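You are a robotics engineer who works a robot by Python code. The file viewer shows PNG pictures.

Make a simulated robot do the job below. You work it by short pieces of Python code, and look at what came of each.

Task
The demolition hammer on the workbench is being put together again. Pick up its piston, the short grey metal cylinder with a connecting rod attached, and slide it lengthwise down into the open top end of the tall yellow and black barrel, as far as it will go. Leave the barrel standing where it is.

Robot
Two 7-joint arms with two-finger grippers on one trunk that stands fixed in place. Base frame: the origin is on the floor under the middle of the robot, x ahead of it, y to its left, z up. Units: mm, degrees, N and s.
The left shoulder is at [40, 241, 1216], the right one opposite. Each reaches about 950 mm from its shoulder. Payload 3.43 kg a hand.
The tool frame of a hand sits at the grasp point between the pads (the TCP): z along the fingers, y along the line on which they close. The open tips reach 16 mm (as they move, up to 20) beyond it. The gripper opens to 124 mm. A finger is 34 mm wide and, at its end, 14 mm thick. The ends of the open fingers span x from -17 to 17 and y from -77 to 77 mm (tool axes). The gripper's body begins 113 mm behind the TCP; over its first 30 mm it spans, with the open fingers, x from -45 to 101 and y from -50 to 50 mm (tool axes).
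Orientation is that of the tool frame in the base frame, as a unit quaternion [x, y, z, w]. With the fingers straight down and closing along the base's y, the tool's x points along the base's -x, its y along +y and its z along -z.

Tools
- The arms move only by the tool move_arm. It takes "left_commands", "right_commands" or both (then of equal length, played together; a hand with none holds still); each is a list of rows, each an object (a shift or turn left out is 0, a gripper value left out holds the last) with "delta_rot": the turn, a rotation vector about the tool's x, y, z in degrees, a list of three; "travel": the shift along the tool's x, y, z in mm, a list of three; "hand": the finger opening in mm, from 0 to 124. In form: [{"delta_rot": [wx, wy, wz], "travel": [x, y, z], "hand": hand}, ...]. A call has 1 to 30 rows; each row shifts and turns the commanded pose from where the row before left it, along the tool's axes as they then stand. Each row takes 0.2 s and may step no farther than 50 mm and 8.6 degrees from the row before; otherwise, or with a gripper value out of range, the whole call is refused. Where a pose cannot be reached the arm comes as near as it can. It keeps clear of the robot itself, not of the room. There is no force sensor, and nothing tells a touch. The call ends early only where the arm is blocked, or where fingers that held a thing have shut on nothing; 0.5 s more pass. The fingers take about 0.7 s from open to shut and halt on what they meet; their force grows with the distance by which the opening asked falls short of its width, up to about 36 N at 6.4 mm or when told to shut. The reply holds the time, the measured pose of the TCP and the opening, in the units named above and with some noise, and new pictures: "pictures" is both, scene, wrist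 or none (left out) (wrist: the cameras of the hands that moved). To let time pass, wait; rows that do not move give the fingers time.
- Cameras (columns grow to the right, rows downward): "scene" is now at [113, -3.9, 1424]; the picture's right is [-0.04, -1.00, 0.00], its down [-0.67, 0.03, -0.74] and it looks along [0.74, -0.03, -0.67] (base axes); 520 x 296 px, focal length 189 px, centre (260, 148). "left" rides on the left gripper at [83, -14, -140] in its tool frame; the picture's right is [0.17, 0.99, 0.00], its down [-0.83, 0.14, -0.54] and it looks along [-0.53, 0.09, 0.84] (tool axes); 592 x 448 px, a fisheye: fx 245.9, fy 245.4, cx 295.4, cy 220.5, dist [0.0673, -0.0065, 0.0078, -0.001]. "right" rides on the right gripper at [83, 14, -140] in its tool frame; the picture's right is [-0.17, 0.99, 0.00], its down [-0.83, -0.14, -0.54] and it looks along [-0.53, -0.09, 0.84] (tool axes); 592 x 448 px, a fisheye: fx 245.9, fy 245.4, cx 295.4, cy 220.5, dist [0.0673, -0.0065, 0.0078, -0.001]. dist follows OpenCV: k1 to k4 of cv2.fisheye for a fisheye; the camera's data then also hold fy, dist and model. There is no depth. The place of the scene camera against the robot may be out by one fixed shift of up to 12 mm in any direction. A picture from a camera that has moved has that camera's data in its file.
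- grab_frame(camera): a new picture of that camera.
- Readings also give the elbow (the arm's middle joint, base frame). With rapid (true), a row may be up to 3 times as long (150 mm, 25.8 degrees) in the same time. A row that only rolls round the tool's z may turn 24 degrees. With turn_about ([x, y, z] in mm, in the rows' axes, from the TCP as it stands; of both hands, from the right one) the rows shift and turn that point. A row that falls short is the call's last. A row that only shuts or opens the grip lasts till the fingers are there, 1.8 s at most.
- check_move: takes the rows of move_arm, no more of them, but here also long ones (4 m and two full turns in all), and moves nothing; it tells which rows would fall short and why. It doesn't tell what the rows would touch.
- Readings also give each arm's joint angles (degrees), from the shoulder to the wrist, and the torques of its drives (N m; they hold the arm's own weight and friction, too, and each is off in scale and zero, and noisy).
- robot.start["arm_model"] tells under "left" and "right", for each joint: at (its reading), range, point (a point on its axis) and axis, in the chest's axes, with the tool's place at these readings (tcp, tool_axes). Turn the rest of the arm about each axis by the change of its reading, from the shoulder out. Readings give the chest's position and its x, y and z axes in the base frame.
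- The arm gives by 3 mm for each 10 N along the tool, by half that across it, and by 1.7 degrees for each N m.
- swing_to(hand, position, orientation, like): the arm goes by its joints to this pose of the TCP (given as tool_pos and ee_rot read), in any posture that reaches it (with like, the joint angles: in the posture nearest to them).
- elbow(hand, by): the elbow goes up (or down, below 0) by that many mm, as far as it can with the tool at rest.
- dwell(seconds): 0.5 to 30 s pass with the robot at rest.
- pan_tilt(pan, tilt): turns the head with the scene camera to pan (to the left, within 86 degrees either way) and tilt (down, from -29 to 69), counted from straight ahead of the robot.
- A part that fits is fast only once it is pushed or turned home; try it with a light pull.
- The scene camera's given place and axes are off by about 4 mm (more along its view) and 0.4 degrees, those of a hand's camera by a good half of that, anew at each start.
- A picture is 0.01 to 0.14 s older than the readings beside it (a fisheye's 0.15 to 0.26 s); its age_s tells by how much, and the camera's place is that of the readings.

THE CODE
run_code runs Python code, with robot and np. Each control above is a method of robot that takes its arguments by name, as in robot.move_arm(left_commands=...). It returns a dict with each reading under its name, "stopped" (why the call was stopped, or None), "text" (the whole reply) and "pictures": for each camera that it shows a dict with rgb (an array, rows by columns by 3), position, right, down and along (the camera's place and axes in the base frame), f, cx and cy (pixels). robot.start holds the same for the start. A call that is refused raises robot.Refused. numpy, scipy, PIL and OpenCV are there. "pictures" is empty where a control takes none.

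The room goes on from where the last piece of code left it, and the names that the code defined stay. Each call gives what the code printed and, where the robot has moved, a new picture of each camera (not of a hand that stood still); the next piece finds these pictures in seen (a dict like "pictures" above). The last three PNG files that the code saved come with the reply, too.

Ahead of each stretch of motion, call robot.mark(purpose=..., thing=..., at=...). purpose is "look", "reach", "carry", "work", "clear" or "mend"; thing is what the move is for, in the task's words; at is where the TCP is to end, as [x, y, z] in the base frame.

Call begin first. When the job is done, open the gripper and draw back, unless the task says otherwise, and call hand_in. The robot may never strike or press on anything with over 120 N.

Request:
begin()

```text
The code runs in /workdir/runs/start0.
t: 0.0
left_tool_pos: [390.8, 142.9, 1201.3]
left_ee_rot: [-0.023, 1.0, -0.001, -0.001]
left_opening: 123.9
left_joint angles: [123.7, 40.3, -90.3, 114.5, -99.4, 121.8, -142.7]
left_joint torques: [11.47, -1.42, 7.83, -3.19, 0.13, 0.12, -0.18]
left_elbow: [289.5, 453.4, 1383.9]
right_tool_pos: [325.9, -93.6, 1194.7]
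right_ee_rot: [-0.021, 1.0, 0.002, 0.001]
right_opening: 124.2
right_joint angles: [118.9, 34.3, -80.0, 122.4, -97.0, 121.4, -131.3]
right_joint torques: [15.63, -2.14, 6.72, -3.99, 0.09, 0.01, 0.09]
right_elbow: [317.0, -421.8, 1375.6]
chest position: [-0.2, 1.0, 1216.0]
chest axes: [[1.0, 0.0, 0.0], [0.0, 1.0, 0.0], [0.0, 0.0, 1.0]]
head pan, tilt: [-2.4, 42.4]
at 0 s; pictures: scene, right, left
```

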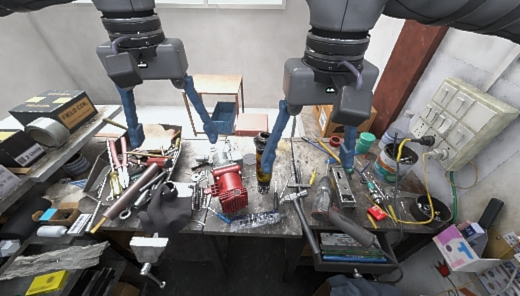

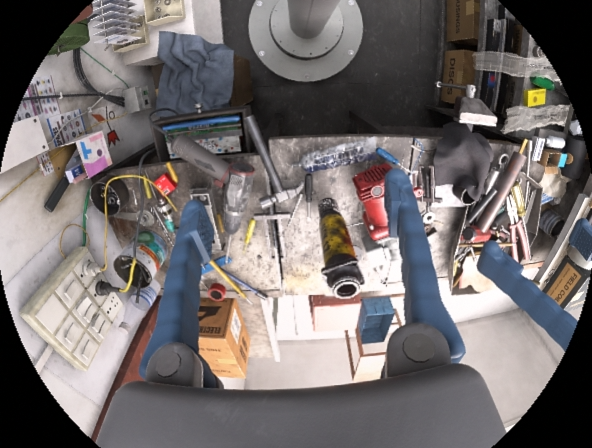

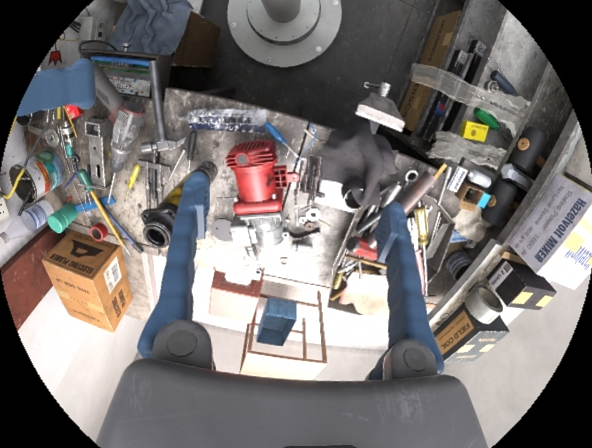

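```python
from PIL import Image
import cv2
print(robot.start.keys())
P=robot.start['pictures']
for k,v in P.items():
    print(k,{a:b for a,b in v.items() if a!='rgb'})
def crop(p,box,s,name):
    im=Image.fromarray(p['rgb']).crop(box)
    im=im.resize((int(im.width*s),int(im.height*s)),Image.BICUBIC); im.save(name)
crop(P['scene'],(150,110,370,250),5,'a.png')
crop(P['right'],(230,130,470,320),4.5,'b.png')
crop(P['left'],(120,100,360,300),4.5,'c.png')
print(robot.start['arm_model'])
```

```text
dict_keys(['stopped', 'text', 't', 'left_tool_pos', 'left_ee_rot', 'left_opening', 'left_joint angles', 'left_joint torques', 'left_elbow', 'right_tool_pos', 'right_ee_rot', 'right_opening', 'right_joint angles', 'right_joint torques', 'right_elbow', 'chest position', 'chest axes', 'head pan, tilt', 'pictures', 'arm_model'])
scene {'position': array([ 113. ,   -3.9, 1424. ]), 'right': array([-0.0414, -0.9991,  0.    ]), 'down': array([-0.6742,  0.0279, -0.738 ]), 'along': array([ 0.7374, -0.0306, -0.6748]), 'f': 189.3, 'cx': 260.0, 'cy': 148.0, 'age_s': 0.045}
right {'position': array([ 243.9,  -84. , 1333.9]), 'right': array([1.241e-01, 9.923e-01, 6.000e-04]), 'down': array([ 0.836 , -0.1049,  0.5386]), 'along': array([ 0.5345, -0.0663, -0.8425]), 'f': 245.9, 'cx': 295.4, 'cy': 220.5, 'fy': 245.4, 'dist': array([ 0.0673, -0.0065,  0.0078, -0.001 ]), 'model': 'fisheye', 'age_s': 0.205}
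left {'position': array([ 308.3,  125.4, 1341.4]), 'right': array([-0.2097,  0.9778, -0.0024]), 'down': array([0.8234, 0.1779, 0.5388]), 'along': array([ 0.5272,  0.111 , -0.8425]), 'f': 245.9, 'cx': 295.4, 'cy': 220.5, 'fy': 245.4, 'dist': array([ 0.0673, -0.0065,  0.0078, -0.001 ]), 'model': 'fisheye', 'age_s': 0.206}
{'left': {'at': [123.66, 40.35, -90.32, 114.53, -99.42, 121.82, -142.71], 'range': [[-66.0, 170.0], [-23.0, 147.0], [-147.0, 147.0], [2.0, 144.0], [-164.0, 164.0], [-164.0, 164.0], [-172.0, 172.0]], 'point': [[40.0, 168.4, 0.0], [40.0, 241.3, 0.0], [109.7, 312.4, 46.4], [289.3, 454.6, 165.8], [338.8, 360.7, 198.0], [390.8, 143.0, 231.2], [390.8, 142.9, 176.2]], 'axis': [[0.0, -1.0, 0.0], [-0.5543, 0.0, 0.8323], [-0.6343, -0.6475, -0.4224], [0.5512, 0.0043, -0.8344], [-0.2298, 0.9621, -0.1468], [0.4921, 0.7135, 0.4987], [0.0003, 0.0018, 1.0]], 'slides': [False, False, False, False, False, False, False], 'tcp': [390.7, 142.5, -13.8], 'tool_axes': [[-0.9989, -0.0466, 0.0004], [-0.0466, 0.9989, -0.0018], [-0.0003, -0.0018, -1.0]]}, 'right': {'at': [118.91, 34.29, -79.95, 122.38, -97.02, 121.35, -131.3], 'range': [[-66.0, 170.0], [-23.0, 147.0], [-147.0, 147.0], [2.0, 144.0], [-164.0, 164.0], [-164.0, 164.0], [-172.0, 172.0]], 'point': [[40.0, -168.3, 0.0], [40.0, -241.2, 0.0], [119.5, -303.2, 43.9], [317.4, -422.2, 159.4], [338.1, -318.2, 192.1], [327.1, -94.5, 224.1], [327.1, -94.4, 169.1]], 'axis': [[0.0, -1.0, 0.0], [0.4835, 0.0, -0.8754], [0.7232, -0.5634, 0.3994], [-0.5621, -0.1441, 0.8144], [-0.0484, 0.9887, 0.1415], [-0.6744, 0.5443, -0.499], [-0.0005, 0.0016, -1.0]], 'slides': [False, False, False, False, False, False, False], 'tcp': [327.0, -94.1, -20.9], 'tool_axes': [[-0.9991, -0.0423, 0.0004], [-0.0423, 0.9991, 0.0016], [-0.0005, 0.0016, -1.0]]}}
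at 0 s; pictures: a.png, b.png, c.png
```

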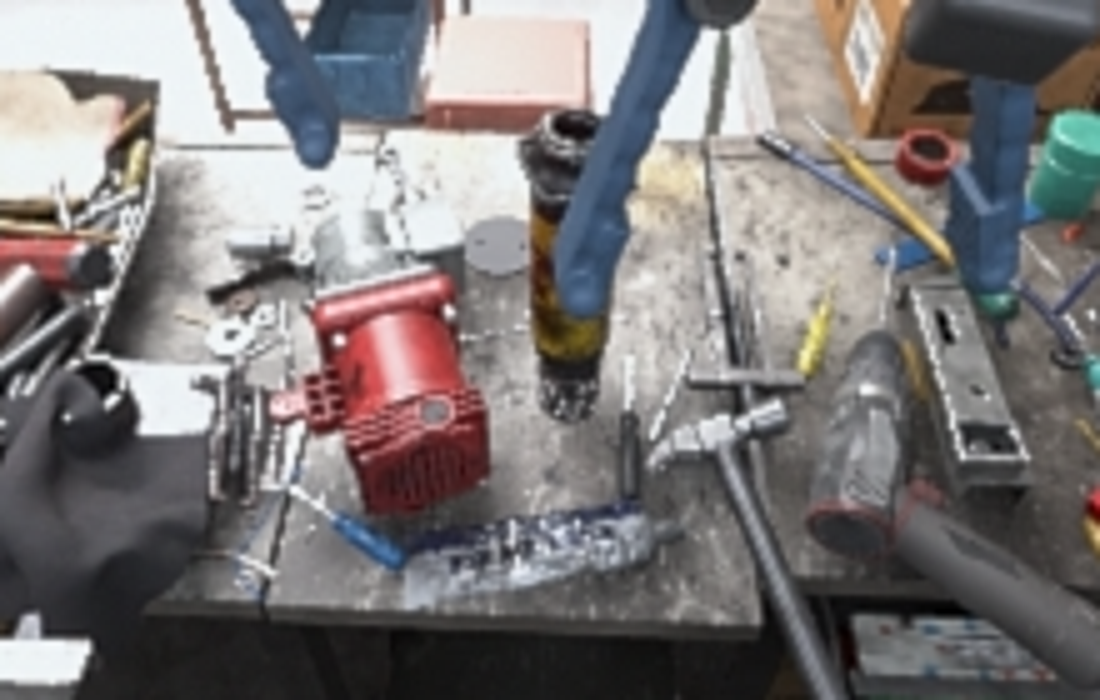

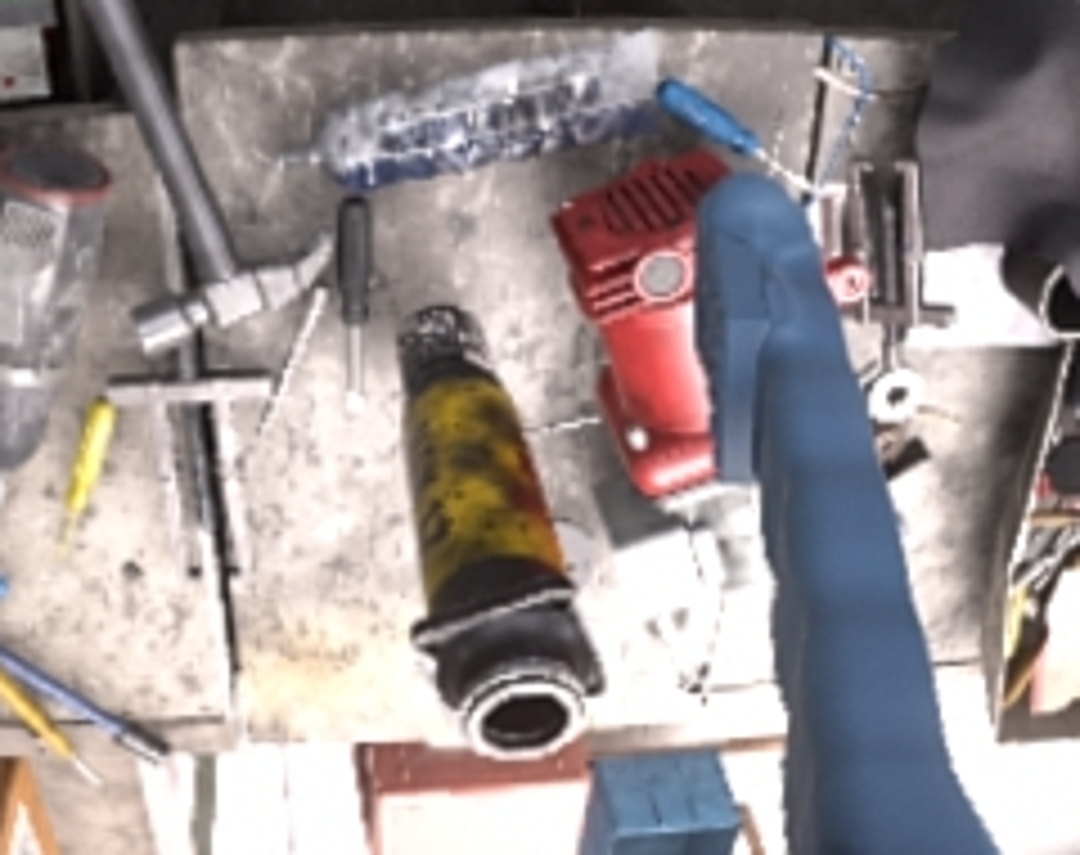

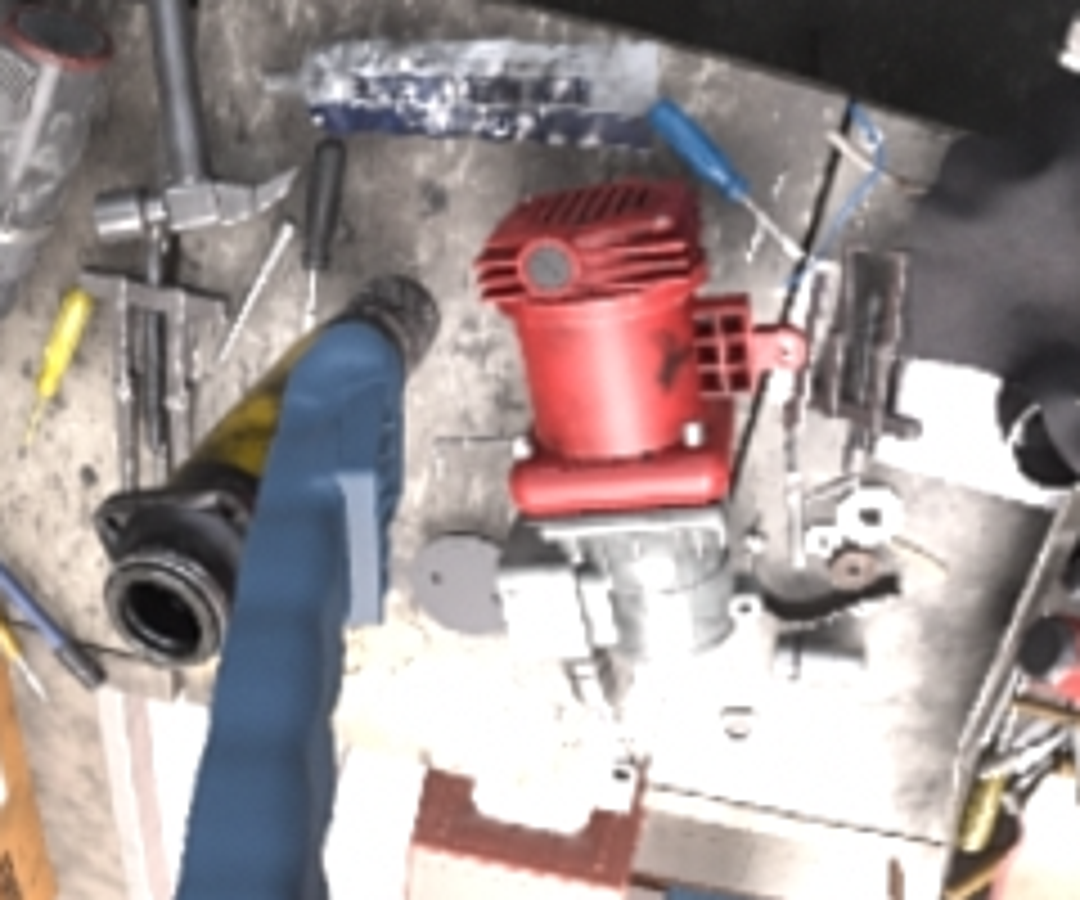

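```python
from scipy.spatial.transform import Rotation as Rot
def ray(p,u,v):
    if p.get('model')=='fisheye':
        K=np.array([[p['f'],0,p['cx']],[0,p['fy'],p['cy']],[0,0,1]])
        xd=np.array([(u-p['cx'])/p['f'],(v-p['cy'])/p['fy']]); rd=np.linalg.norm(xd)
        k=p['dist']; th=rd
        for i in range(30):
            f=th*(1+k[0]*th**2+k[1]*th**4+k[2]*th**6+k[3]*th**8)-rd
            df=1+3*k[0]*th**2+5*k[1]*th**4+7*k[2]*th**6+9*k[3]*th**8
            th-=f/df
        d=np.array([*(xd/max(rd,1e-9)*np.sin(th)),np.cos(th)])
    else:
        d=np.array([(u-p['cx'])/p['f'],(v-p['cy'])/p['f'],1]); d/=np.linalg.norm(d)
    D=d[0]*np.array(p['right'])+d[1]*np.array(p['down'])+d[2]*np.array(p['along'])
    return np.array(p['position'],float),D/np.linalg.norm(D)
def proj(p,X):
    X=np.atleast_2d(np.array(X,float))-p['position']
    c=np.stack([X@p['right'],X@p['down'],X@p['along']],1)
    if p.get('model')=='fisheye':
        r=np.linalg.norm(c[:,:2],axis=1); th=np.arctan2(r,c[:,2]); k=p['dist']
        rd=th*(1+k[0]*th**2+k[1]*th**4+k[2]*th**6+k[3]*th**8)
        uv=np.stack([p['cx']+p['f']*rd*c[:,0]/r,p['cy']+p['fy']*rd*c[:,1]/r],1)
    else:
        uv=np.stack([p['cx']+p['f']*c[:,0]/c[:,2],p['cy']+p['f']*c[:,1]/c[:,2]],1)
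    return uv
def tri(*obs):
    A=np.zeros((3,3));b=np.zeros(3);R=[]
    for p,u,v in obs:
        o,d=ray(p,u,v);M=np.eye(3)-np.outer(d,d);A+=M;b+=M@o;R.append((o,d))
    X=np.linalg.solve(A,b)
    return X.round(1),[round(float(np.linalg.norm(np.cross(X-o,d))),1) for o,d in R]
def onz(p,u,v,z):
    o,d=ray(p,u,v); return (o+d*(z-o[2])/d[2]).round(1)
S,R0,L0=P['scene'],P['right'],P['left']
print('barrel top',tri((R0,230+524/4.5-.5,130+715/4.5-.5),(L0,120+163/4.5-.5,100+612/4.5-.5),(S,150+574/5-.5,110+124/5-.5)))
print('barrel top',tri((R0,230+524/4.5-.5,130+715/4.5-.5),(L0,120+163/4.5-.5,100+612/4.5-.5)))
print('screwdriver blue tip',tri((R0,230+668/4.5-.5,130+90/4.5-.5),(L0,120+660/4.5-.5,100+108/4.5-.5),(S,150+402/5-.5,110+562/5-.5)))
print('yellow',tri((R0,230+104/4.5-.5,130+403/4.5-.5),(L0,120+80/4.5-.5,100+295/4.5-.5),(S,150+805/5-.5,110+375/5-.5)))
print('red disc',tri((R0,230+662/4.5-.5,130+275/4.5-.5),(L0,120+547/4.5-.5,100+267/4.5-.5),(S,150+435/5-.5,110+411/5-.5)))
fr={}
for c in ['scene','left','right']:
    fr[c]=[robot.grab_frame(camera=c)['pictures'][c] for i in range(6)]
def avg(l):
    p=dict(l[0]); p['rgb']=np.mean([q['rgb'] for q in l],0).round().astype(np.uint8); return p
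Sa,La,Ra=avg(fr['scene']),avg(fr['left']),avg(fr['right'])
crop(Sa,(180,125,270,190),12,'a.png')
crop(La,(205,195,335,295),8,'b.png')
```

```text
barrel top (array([ 549. ,  -37.6, 1073.5]), [3.4, 2.6, 5.1])
barrel top (array([ 550.9,  -39.8, 1068.7]), [0.7, 0.7])
screwdriver blue tip (array([413.8,  82.7, 813.9]), [3.7, 1.0, 3.7])
yellow (array([ 561.5, -228.9,  808.7]), [4.6, 1.7, 5.2])
red disc (array([470.5,  54.7, 903. ]), [4.1, 0.6, 4.4])
at 0 s; pictures: a.png, b.png
```

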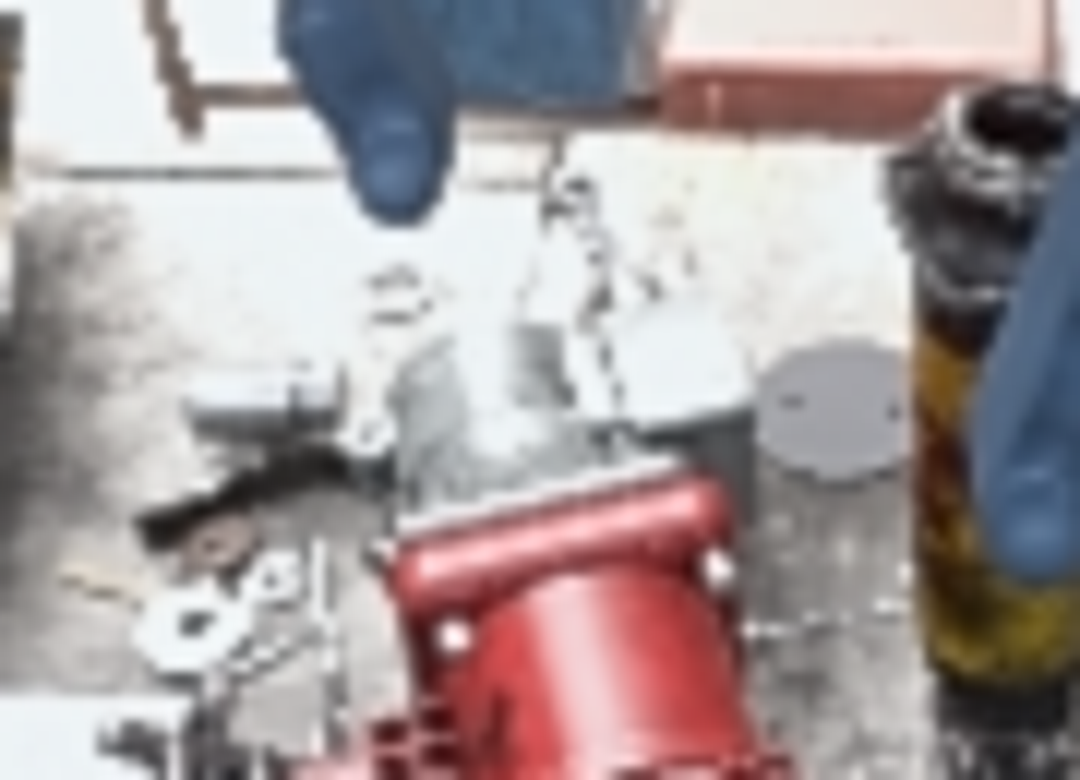

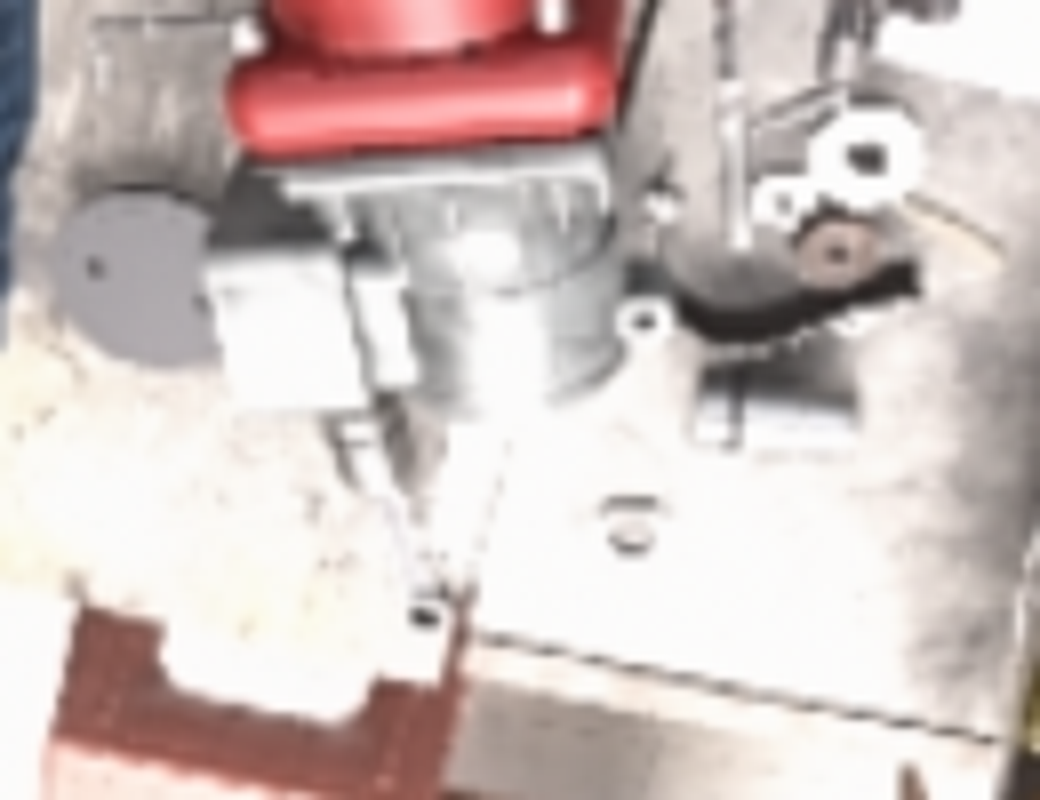

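```python
crop(Sa,(60,110,230,270),6,'a.png')
crop(La,(270,110,460,300),5.5,'b.png')
crop(Ra,(90,130,330,320),4.5,'c.png')
print(tri((La,205+780/8-.5,195+410/8-.5),(Sa,180+265/12-.5,125+400/12-.5)))
print(tri((La,205+630/8-.5,195+535/8-.5),(Sa,180+400/12-.5,125+290/12-.5)))
print(tri((La,205+643/8-.5,195+320/8-.5),(Sa,180+370/12-.5,125+435/12-.5)))
print(tri((La,205+865/8-.5,195+157/8-.5),(Sa,180+192/12-.5,125+622/12-.5)))
```

```text
(array([689.5, 222.2, 848.1]), [1.1, 1.1])
(array([771.1, 188.7, 826.2]), [0.3, 0.3])
(array([637.1, 170.1, 883.8]), [0.0, 0.0])
(array([591.7, 226.7, 846.6]), [0.4, 0.4])
at 0 s; pictures: a.png, b.png, c.png
```

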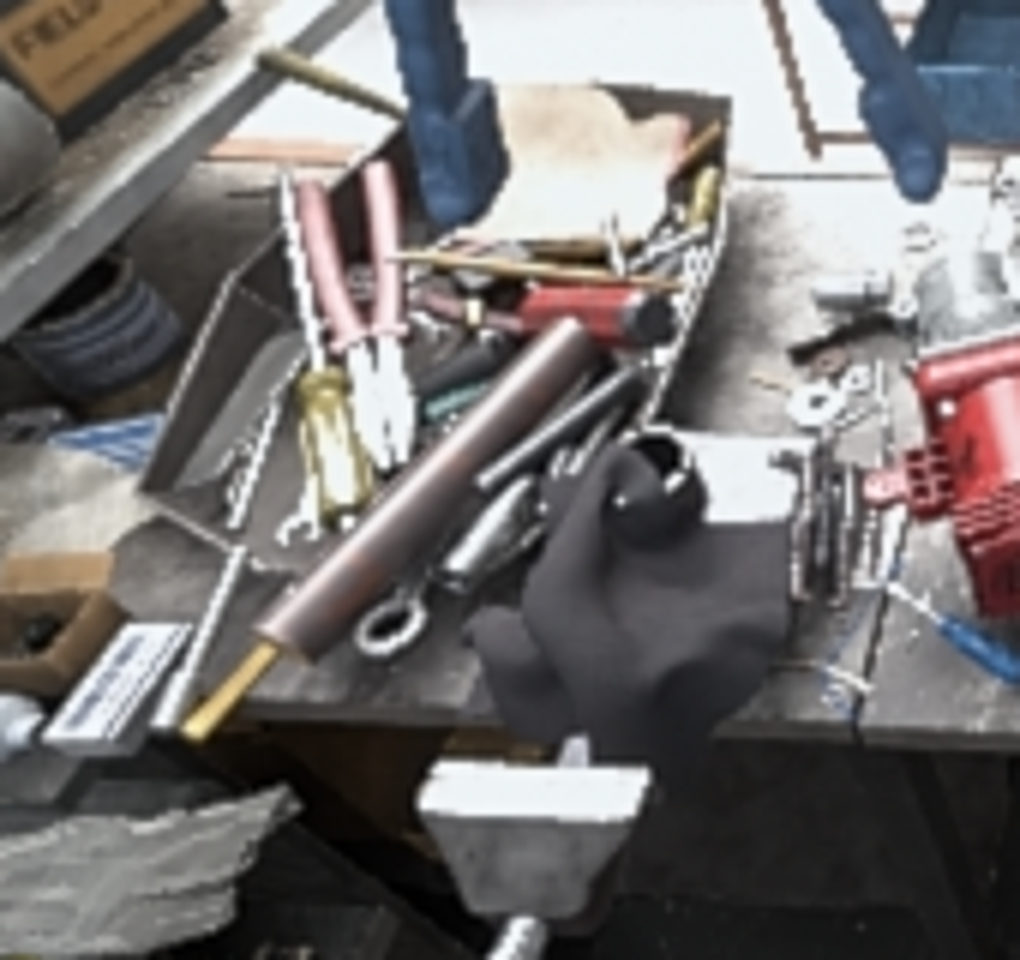

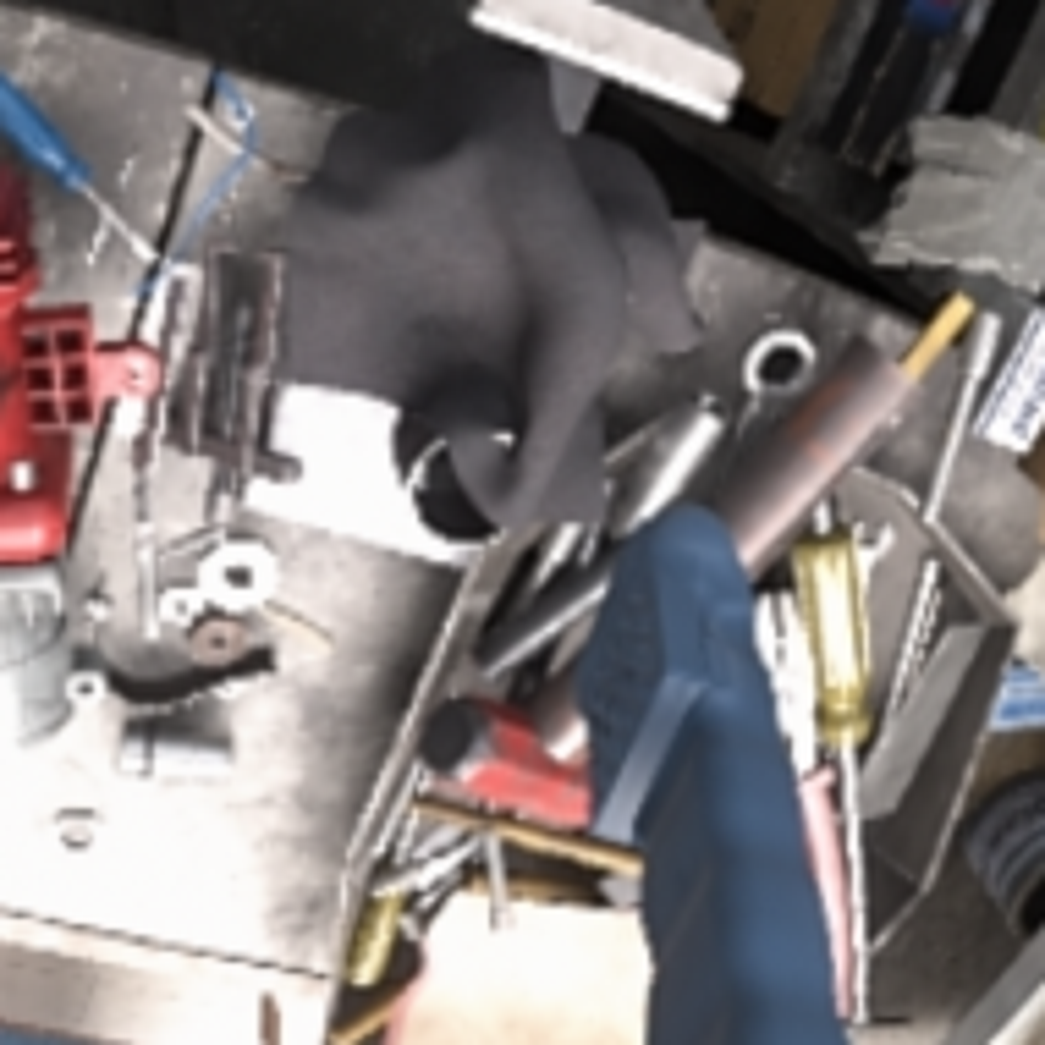

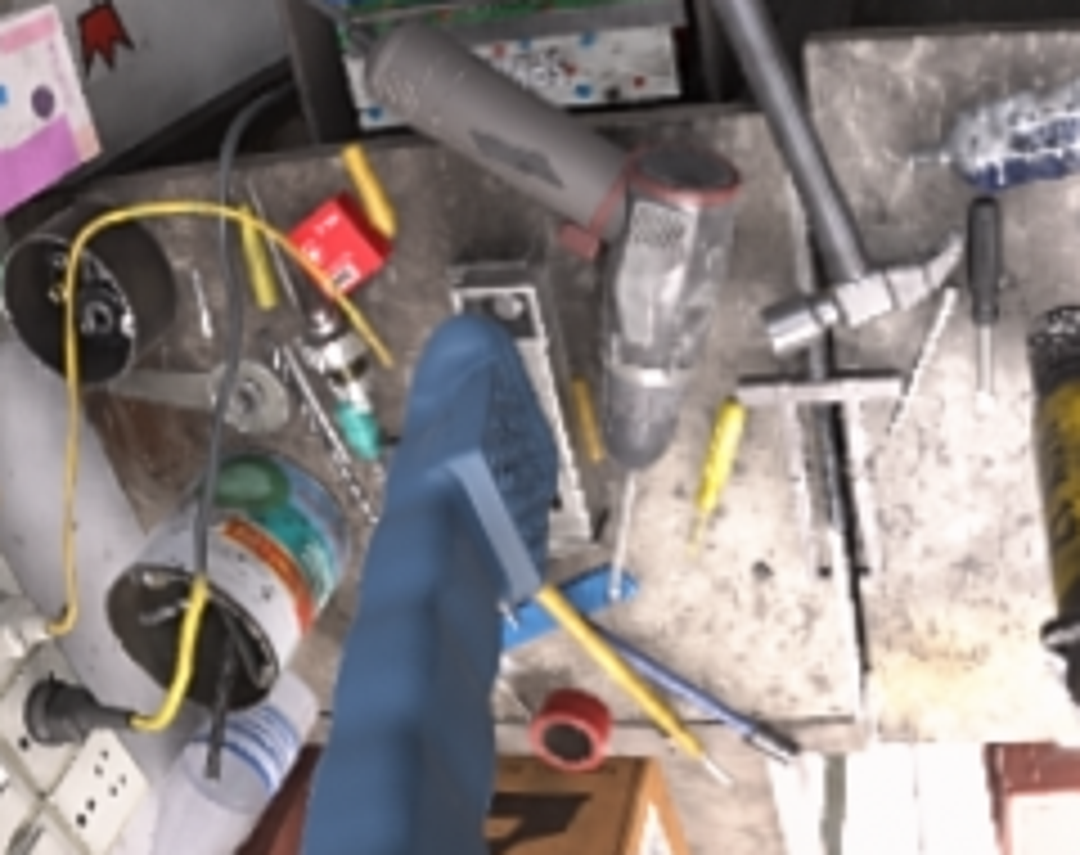

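```python
robot.mark(purpose="look",thing="piston",at=list(robot.start['left_tool_pos']))
r=robot.pan_tilt(pan=-28,tilt=24)
S2=avg([robot.grab_frame(camera='scene')['pictures']['scene'] for i in range(6)])
print({a:b for a,b in S2.items() if a!='rgb'})
uv=proj(S2,[720,235,815])[0];print(uv)
u,v=uv.astype(int)
crop(S2,(u-50,v-45,u+80,v+45),8,'a.png')
```

```text
{'position': array([ 112.2,  -49.1, 1455.9]), 'right': array([-0.4696, -0.8829,  0.    ]), 'down': array([-0.3606,  0.1918, -0.9128]), 'along': array([ 0.8059, -0.4286, -0.4084]), 'f': 189.3, 'cx': 260.0, 'cy': 148.0, 'age_s': 0.039}
[ 98.81814599 274.33876495]
at 1 s; pictures: scene, a.png
```

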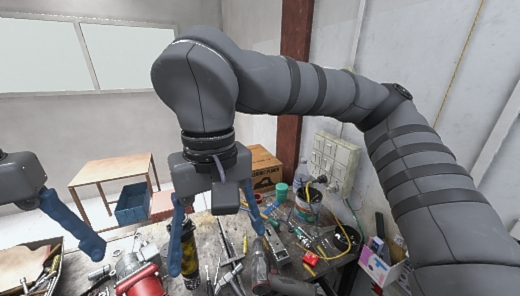

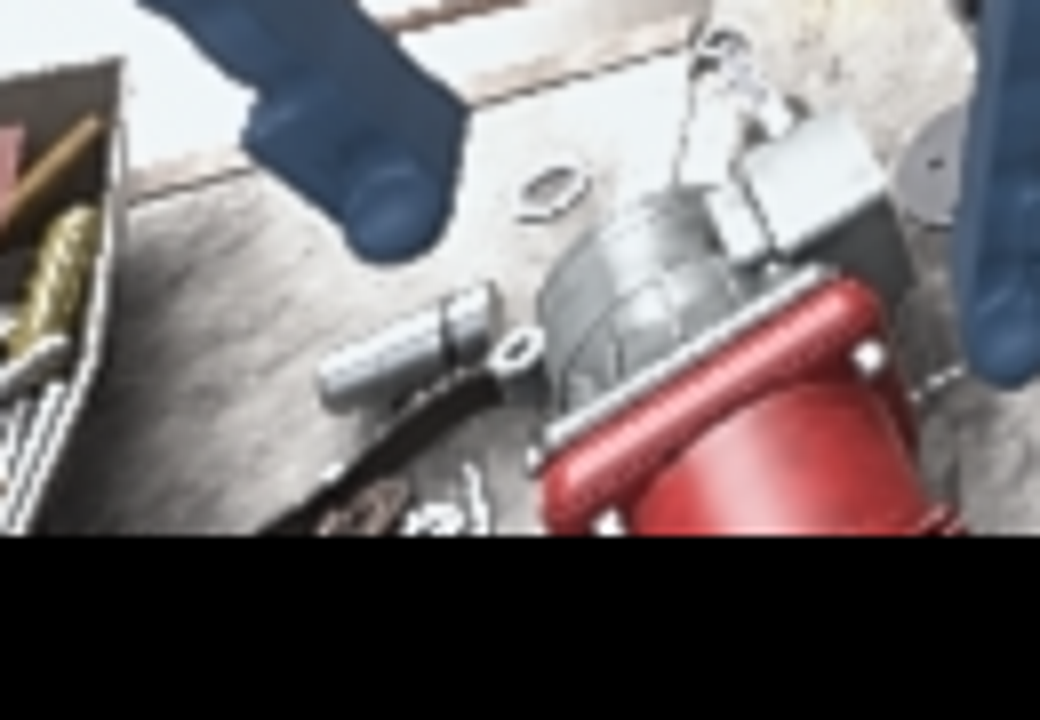

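```python
def c(x,y,x0,y0,s): return (x0+x/s-.5,y0+y/s-.5)
print('eye',tri((La,*c(425,615,205,195,8)),(Sa,*c(570,195,180,125,12)),(S2,*c(720,50,48,229,8)),(R0,*c(695,690,230,130,4.5))))
print('eye',tri((La,*c(425,615,205,195,8)),(R0,*c(695,690,230,130,4.5))))
print('cyl',tri((La,*c(780,410,205,195,8)),(S2,*c(410,350,48,229,8))))
crop(Ra,(345,225,415,300),14,'a.png')
crop(S2,(115,215,205,296),12,'b.png')
im=La['rgb'][215:295,215:295].astype(float)/255
Image.fromarray((im**5*255).astype(np.uint8)).resize((1040,1040),Image.BICUBIC).save('c.png')
```

```text
eye (array([828. , 124.4, 826.7]), [2.2, 4.2, 2.6, 3.3])
eye (array([830. , 122. , 824.9]), [1.0, 1.0])
cyl (array([686.8, 220.2, 854.7]), [3.3, 3.3])
at 1 s; pictures: a.png, b.png, c.png
```

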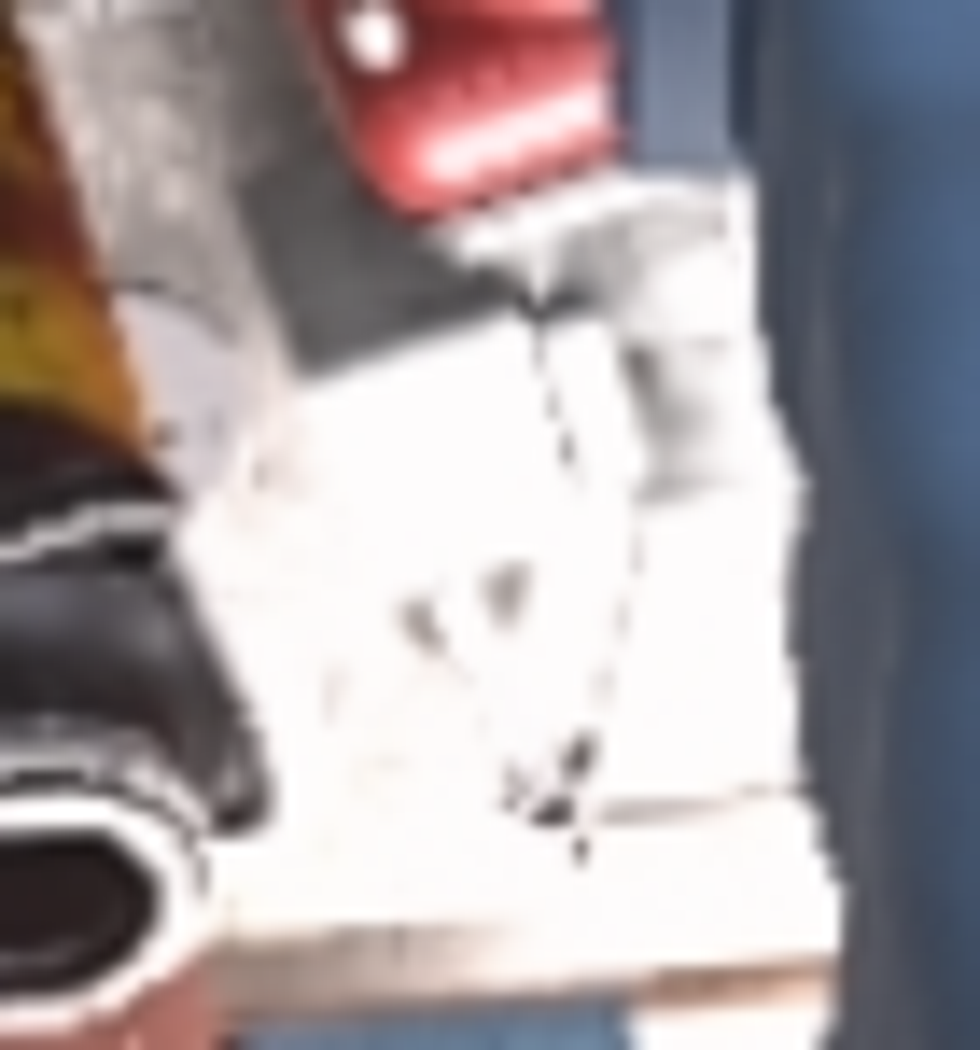

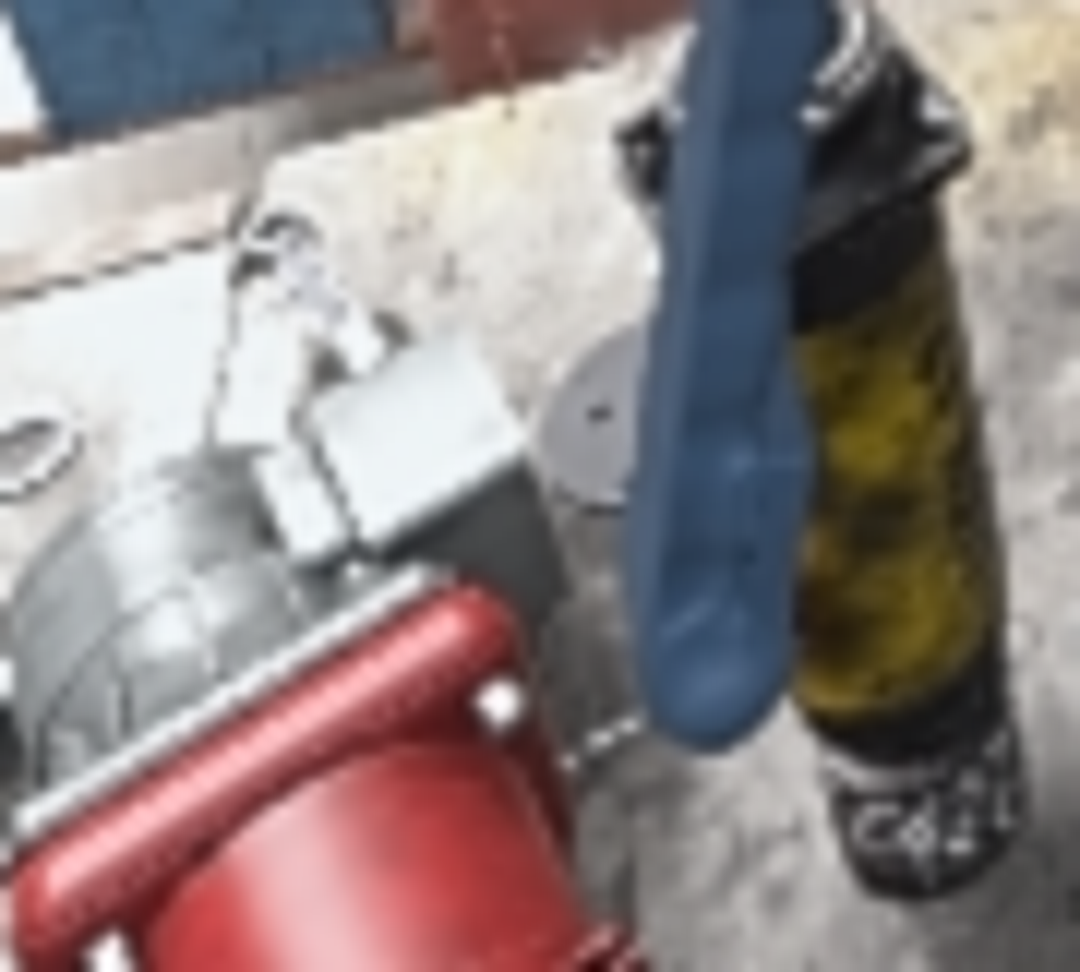

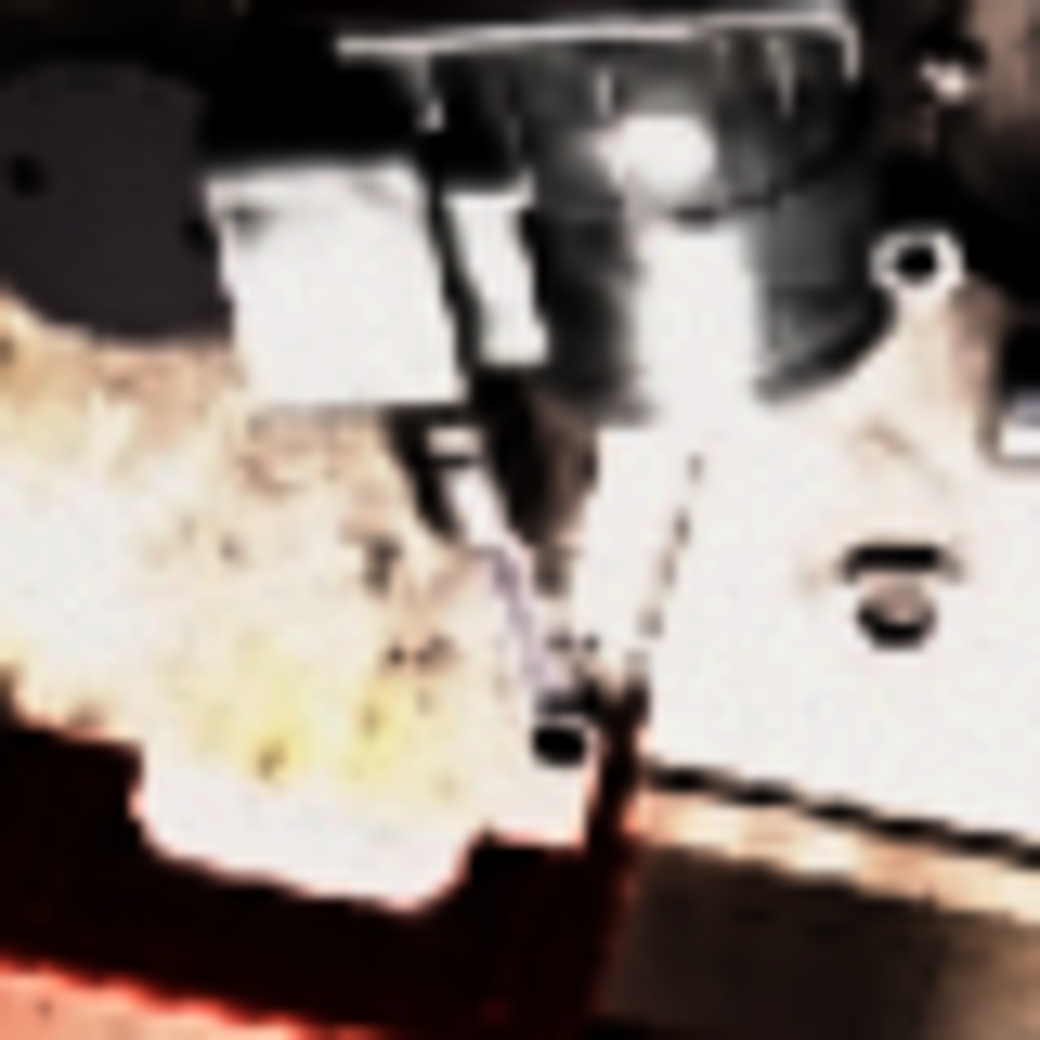

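```python
for a,b,r_ in [((205,262),(525,455),(305,385)),((335,250),(365,545),(530,310)),((367,405),(310,400),None),((240,410),(465,325),None)]:
    o=[(La,*c(*a,205,195,8)),(S2,*c(*b,115,215,12))]
    if r_: 
        o.append((Ra,*c(*r_,345,225,14))); print('  LR',tri(o[0],o[2]))
    print(tri(*o))
for z in (815,825):
    print(z,[onz(La,*c(*q,215,215,13),z) for q in [(445,415),(455,460),(495,545),(560,740)]])
print('table pts',tri((R0,*c(826,38,230,130,4.5)),(L0,*c(850,102,120,100,4.5))),tri((R0,*c(132,570,230,130,4.5)),(L0,*c(88,476,120,100,4.5))))
AM=robot.start['arm_model']; CH=np.array(robot.start['chest position'])
def fk(q,h='left',pts=False):
    m=AM[h]; R=np.eye(3); t=np.zeros(3); PP=[]
    for i in range(7):
        p=np.array(m['point'][i]); a=np.array(m['axis'][i]); a=a/np.linalg.norm(a)
        PP.append(R@p+t+CH)
        Ri=Rot.from_rotvec(a*np.radians(q[i]-m['at'][i])).as_matrix()
        t=R@(p-Ri@p)+t; R=R@Ri
    X=R@np.array(m['tcp'])+t+CH; M=R@np.array(m['tool_axes']).T
    return (X,M,np.array(PP)) if pts else (X,M)
from scipy.optimize import least_squares
def ik(X,M,q0,h='left',w=0.01):
    lo,hi=np.array(AM[h]['range']).T
    def f(q):
        x,m=fk(q,h); return np.r_[x-X,200*Rot.from_matrix(m@M.T).as_rotvec(),w*(q-q0)]
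    s=least_squares(f,np.clip(q0,lo+1.1,hi-1.1),bounds=(lo+1,hi-1))
    return s.x,np.linalg.norm(s.fun[:6])
def ori(head,pitch):
    # pitch: 0 fingers down, 90 fingers level along heading; camera on far/top side
    h,p=np.radians([head,pitch]); f=np.array([np.cos(h),np.sin(h),0]); up=np.array([0,0,1.])
    z=f*np.sin(p)-up*np.cos(p); x=f*np.cos(p)+up*np.sin(p)
    return np.stack([x,np.cross(z,x),z],1)
q0=np.array(robot.start['left_joint angles'])
for pit in (10,15,20,25):
    q,e=ik(np.array([775,108,825.]),ori(15,pit),np.array([100,10,-90,30,-99,90,30.]))
    print(pit,q.round(),round(e,1))
```

```text
LR (array([647.8,  42.3, 877.8]), [0.7, 0.7])
(array([644.4,  43.2, 885.3]), [1.0, 4.6, 3.8])
  LR (array([630.7,  80.4, 884.5]), [0.6, 0.6])
(array([627.7,  80.4, 892.3]), [1.5, 5.0, 3.9])
(array([673.1,  94.8, 904.5]), [3.6, 3.6])
(array([687.5,  58. , 898.3]), [2.6, 2.6])
815 [array([748.3,  86.5, 815. ]), array([760.2,  89.9, 815. ]), array([782.4, 101. , 815. ]), array([838.8, 122.1, 815. ])]
825 [array([739.9,  87.3, 825. ]), array([751.6,  90.6, 825. ]), array([773.4, 101.5, 825. ]), array([828.8, 122.2, 825. ])]
table pts (array([394.5, 171.8, 795.9]), [0.9, 0.9]) (array([ 691.6, -245.9,  798.4]), [0.2, 0.2])
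10 [  78.   -7.  -99.   10. -113.   77.   12.] 15.2
15 [  78.   -7. -102.   10. -111.   75.   15.] 3.9
20 [  80.    1. -106.   30. -116.   70.   31.] 0.0
25 [  81.    5. -108.   41. -123.   67.   43.] 0.0
at 1 s; pictures: none, as the robot has not moved
```

```python
from scipy.spatial.transform import Slerp
def pose(r,h='left'): return np.array(r[h+'_tool_pos'],float),Rot.from_quat(r[h+'_ee_rot']).as_matrix()
def rows_from(cur,poses,hands=None):
    X,M=cur; out=[]
    for i,(x,m) in enumerate(poses):
        row={'travel':(M.T@(x-X)).round(3).tolist(),'delta_rot':np.degrees(Rot.from_matrix(M.T@m).as_rotvec()).round(3).tolist()}
        if hands is not None and hands[i] is not None: row['hand']=float(hands[i])
        out.append(row); X,M=x,m
    return out
def mx(rows): return max(np.linalg.norm(r['travel']) for r in rows),max(np.linalg.norm(r['delta_rot']) for r in rows)
def W(x,y,z,h,p): return (np.array([x,y,z],float),ori(h,p))
cur=pose(r)
for psi in (-20,-40,-60):
    ps=[W(480,150,1190,-110,3),W(600,140,1120,-45,10),W(735,95,950,21,18),W(780,100,820,21,18),W(740,100,960,21,22),W(680,80,1120,0,60),W(550,-40,1160,psi,108),W(550,-40,1095,psi,108)]
    print(psi,robot.check_move(left_commands=rows_from(cur,ps))['text'])
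    q=q0
    for X,M in ps:
        q,e=ik(X,M,q); print(q.round(),round(e,1),fk(q,pts=True)[2][[3,5]].round().tolist())
```

```text
-20 left hand would fall short: row 4, 7, 8 (row 4: the arm is stretched; short by 13.0 mm and 0.0 degrees; another posture of the arm reaches the last pose)
[ 117.   37.  -91.   99. -107.  124.  -89.] 0.0 [[317.0, 440.0, 1355.0], [484.0, 162.0, 1435.0]]
[ 101.   33.  -83.   86. -121.  114.  -28.] 0.0 [[357.0, 415.0, 1282.0], [570.0, 170.0, 1361.0]]
[  84.   10.  -83.   55. -146.  101.   35.] 0.0 [[404.0, 277.0, 1180.0], [664.0, 68.0, 1183.0]]
[  75.   -9.  -78.   10. -141.   75.   24.] 5.3 [[386.0, 155.0, 1130.0], [702.0, 75.0, 1053.0]]
[  85.   12.  -86.   59. -146.   99.   39.] 0.0 [[404.0, 288.0, 1188.0], [654.0, 67.0, 1187.0]]
[ 110.   28. -110.  109. -163.   84.   73.] 0.0 [[361.0, 386.0, 1324.0], [468.0, 80.0, 1242.0]]
[ 152.  -22. -138.  125. -163.   90.  139.] 93.6 [[215.0, 86.0, 1499.0], [301.0, -31.0, 1198.0]]
[ 144.  -22. -139.  123. -163.   91.  136.] 113.6 [[255.0, 86.0, 1469.0], [307.0, -38.0, 1163.0]]
-40 left hand would fall short: row 4, 7, 8 (row 4: the arm is stretched; short by 13.0 mm and 0.0 degrees; another posture of the arm reaches the last pose)
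[ 117.   37.  -91.   99. -107.  124.  -89.] 0.0 [[317.0, 440.0, 1355.0], [484.0, 162.0, 1435.0]]
[ 101.   33.  -83.   86. -121.  114.  -28.] 0.0 [[357.0, 415.0, 1282.0], [570.0, 170.0, 1361.0]]
[  84.   10.  -83.   55. -146.  101.   35.] 0.0 [[404.0, 277.0, 1180.0], [664.0, 68.0, 1183.0]]
[  75.   -9.  -78.   10. -141.   75.   24.] 5.3 [[386.0, 155.0, 1130.0], [702.0, 75.0, 1053.0]]
[  85.   12.  -86.   59. -146.   99.   39.] 0.0 [[404.0, 288.0, 1188.0], [654.0, 67.0, 1187.0]]
[ 110.   28. -110.  109. -163.   84.   73.] 0.0 [[361.0, 386.0, 1324.0], [468.0, 80.0, 1242.0]]
[  14.    2.  -26.  125. -163.   33.  -18.] 0.0 [[156.0, 244.0, 867.0], [371.0, 110.0, 1084.0]]
[  10.    8.  -29.  119. -156.   18.  -17.] 0.0 [[129.0, 276.0, 861.0], [371.0, 110.0, 1019.0]]
-60 left hand would fall short: row 4, 7, 8 (row 4: the arm is stretched; short by 13.0 mm and 0.0 degrees; another posture of the arm reaches the last pose)
[ 117.   37.  -91.   99. -107.  124.  -89.] 0.0 [[317.0, 440.0, 1355.0], [484.0, 162.0, 1435.0]]
[ 101.   33.  -83.   86. -121.  114.  -28.] 0.0 [[357.0, 415.0, 1282.0], [570.0, 170.0, 1361.0]]
[  84.   10.  -83.   55. -146.  101.   35.] 0.0 [[404.0, 277.0, 1180.0], [664.0, 68.0, 1183.0]]
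[  75.   -9.  -78.   10. -141.   75.   24.] 5.3 [[386.0, 155.0, 1130.0], [702.0, 75.0, 1053.0]]
[  85.   12.  -86.   59. -146.   99.   39.] 0.0 [[404.0, 288.0, 1188.0], [654.0, 67.0, 1187.0]]
[ 110.   28. -110.  109. -163.   84.   73.] 0.0 [[361.0, 386.0, 1324.0], [468.0, 80.0, 1242.0]]
[  40.   35.  -51.  116. -163.    3.   37.] 0.0 [[259.0, 430.0, 988.0], [433.0, 162.0, 1084.0]]
[  34.   34.  -52.  111. -163.   -6.   35.] 0.0 [[234.0, 424.0, 963.0], [433.0, 162.0, 1019.0]]
at 1 s; pictures: scene
```

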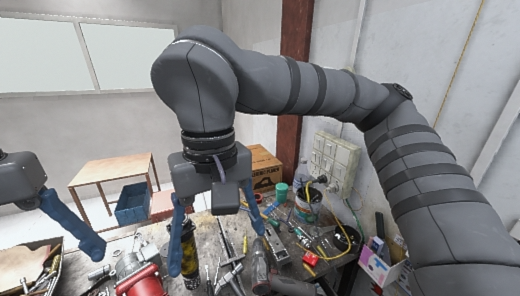

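```python
for pit in (22,24,26,28):
    ps=[W(480,150,1190,-110,3),W(600,140,1120,-45,10),W(735,95,950,21,pit),W(790,105,818,21,pit)]
    print(pit,robot.check_move(left_commands=rows_from(cur,ps))['text'])
pit=27
for psi in (0,-30,-50,-70,-90,-110):
  for mid in ((660,90,1120,psi/2,70),(660,90,1120,psi,45),(680,120,1120,10,90)):
    ps=[W(480,150,1190,-110,3),W(600,140,1120,-45,10),W(735,95,950,21,pit),W(785,105,818,21,pit),W(740,100,960,21,pit),W(*mid),W(550,-40,1170,psi,90+pit),W(550,-40,1100,psi,90+pit)]
    print(psi,mid,robot.check_move(left_commands=rows_from(cur,ps))['text'])
```

```text
22 left hand would fall short: row 4 (row 4: the arm is stretched; short by 8.0 mm and 0.0 degrees; no clear posture reaches the last pose from here; it does with the tool turned by [-11.0, -27.0, -8.0] degrees about the base axes)
24 every row is in reach
26 every row is in reach
28 every row is in reach
0 (660, 90, 1120, 0.0, 70) left hand would fall short: row 6, 7, 8 (row 6: joint 3, 5 at its end (1 is at the shoulder); short by 6.0 mm and 2.0 degrees; another posture of the arm reaches the last pose)
0 (660, 90, 1120, 0, 45) left hand would fall short: row 7, 8 (row 7: joint 3, 5 at its end (1 is at the shoulder); short by 97.0 mm and 40.0 degrees; another posture of the arm reaches the last pose)
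0 (680, 120, 1120, 10, 90) left hand would fall short: row 6, 7, 8 (row 6: joint 3, 5 at its end (1 is at the shoulder); short by 48.0 mm and 18.0 degrees; another posture of the arm reaches the last pose)
-30 (660, 90, 1120, -15.0, 70) left hand would fall short: row 6, 7, 8 (row 6: joint 5 at its end (1 is at the shoulder); short by 36.0 mm and 11.0 degrees; another posture of the arm reaches the last pose)
-30 (660, 90, 1120, -30, 45) left hand would fall short: row 7, 8 (row 7: joint 5 at its end (1 is at the shoulder); short by 122.0 mm and 50.0 degrees; another posture of the arm reaches the last pose)
-30 (680, 120, 1120, 10, 90) left hand would fall short: row 6, 7, 8 (row 6: joint 3, 5 at its end (1 is at the shoulder); short by 48.0 mm and 18.0 degrees; another posture of the arm reaches the last pose)
-50 (660, 90, 1120, -25.0, 70) left hand would fall short: row 6, 7, 8 (row 6: joint 5 at its end (1 is at the shoulder); short by 36.0 mm and 13.0 degrees; another posture of the arm reaches the last pose)
-50 (660, 90, 1120, -50, 45) every row is in reach
-50 (680, 120, 1120, 10, 90) left hand would fall short: row 6, 7, 8 (row 6: joint 3, 5 at its end (1 is at the shoulder); short by 48.0 mm and 18.0 degrees; another posture of the arm reaches the last pose)
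-70 (660, 90, 1120, -35.0, 70) every row is in reach
-70 (660, 90, 1120, -70, 45) every row is in reach
-70 (680, 120, 1120, 10, 90) left hand would fall short: row 6, 7, 8 (row 6: joint 3, 5 at its end (1 is at the shoulder); short by 48.0 mm and 18.0 degrees; another posture of the arm reaches the last pose)
-90 (660, 90, 1120, -45.0, 70) every row is in reach
-90 (660, 90, 1120, -90, 45) every row is in reach
-90 (680, 120, 1120, 10, 90) left hand would fall short: row 6, 7, 8 (row 6: joint 3, 5 at its end (1 is at the shoulder); short by 48.0 mm and 18.0 degrees; another posture of the arm reaches the last pose)
-110 (660, 90, 1120, -55.0, 70) every row is in reach
-110 (660, 90, 1120, -110, 45) every row is in reach
-110 (680, 120, 1120, 10, 90) left hand would fall short: row 6, 7, 8 (row 6: joint 3, 5 at its end (1 is at the shoulder); short by 48.0 mm and 18.0 degrees; another posture of the arm reaches the last pose)
at 1 s; pictures: scene
```

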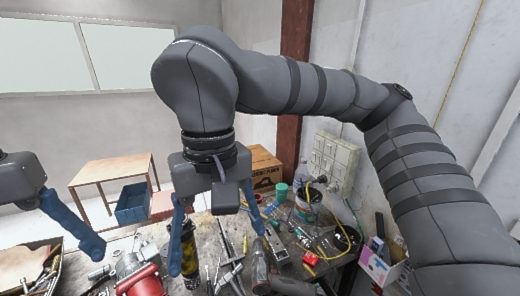

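```python
from scipy.interpolate import PchipInterpolator
def prof(n,ramp=3):
    v=np.minimum(1,np.minimum(np.arange(1,n+1),np.arange(n,0,-1))/(ramp+0.0)); return np.cumsum(v)/v.sum()
def path(keys,ts,n,ramp=3):
    f=PchipInterpolator(ts,np.array(keys,float)); return [W(*f(s)) for s in prof(n,ramp)]
cur=pose(r); print(cur)
ps=path([[*cur[0],-177.3,0],[600,130,1135,-65,12],[770,98,945,21,25]],[0,.55,1],28)
rows=rows_from(cur,ps,hands=[None]*12+list(np.linspace(112,64,8))+[None]*8); print(mx(rows))
ck=robot.check_move(left_commands=rows)['text']; print(ck)
if 'every' in ck:
    robot.mark(purpose="reach",thing="piston",at=ps[-1][0].tolist())
    r=robot.move_arm(left_commands=rows); print(r['text']); cmd=ps[-1]
    def snap(cn,n=4): return avg([robot.grab_frame(camera=cn)['pictures'][cn] for i in range(n+1)][1:])
    L1=snap('left'); crop(L1,(180,80,420,300),4.5,'a.png')
```

```text
(array([ 390.8,  142.8, 1201.3]), array([[-0.99894056, -0.04597759, -0.00195296],
       [-0.04597359,  0.99894056, -0.00204491],
       [ 0.00204491, -0.00195296, -0.999996  ]]))
(np.float64(25.648529431528818), np.float64(8.102893680655079))
every row is in reach
t: 7.4
left_tool_pos: [770.3, 97.4, 945.4]
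left_ee_rot: [0.96, 0.178, 0.213, -0.039]
left_opening: 63.8
left_joint angles: [85.7, 8.0, -89.9, 50.1, -142.8, 90.8, 39.9]
left_joint torques: [19.03, 0.09, 6.98, 1.51, -0.41, -0.5, -0.1]
left_elbow: [404.7, 261.6, 1186.1]
right_tool_pos: [325.9, -93.6, 1194.7]
right_ee_rot: [-0.021, 1.0, 0.002, 0.001]
right_opening: 124.2
right_joint angles: [118.9, 34.3, -80.0, 122.4, -97.0, 121.4, -131.3]
right_joint torques: [15.33, -1.44, 6.76, -3.95, 0.12, -0.05, 0.08]
right_elbow: [317.0, -421.8, 1375.6]
left joints allow a turn about the tool's z of: [220.0, -140.0]
chest position: [-0.2, 1.0, 1216.0]
chest axes: [[1.0, 0.0, 0.0], [0.0, 1.0, 0.0], [0.0, 0.0, 1.0]]
head pan, tilt: [-28.0, 24.1]
at 7 s; pictures: scene, left, a.png
```

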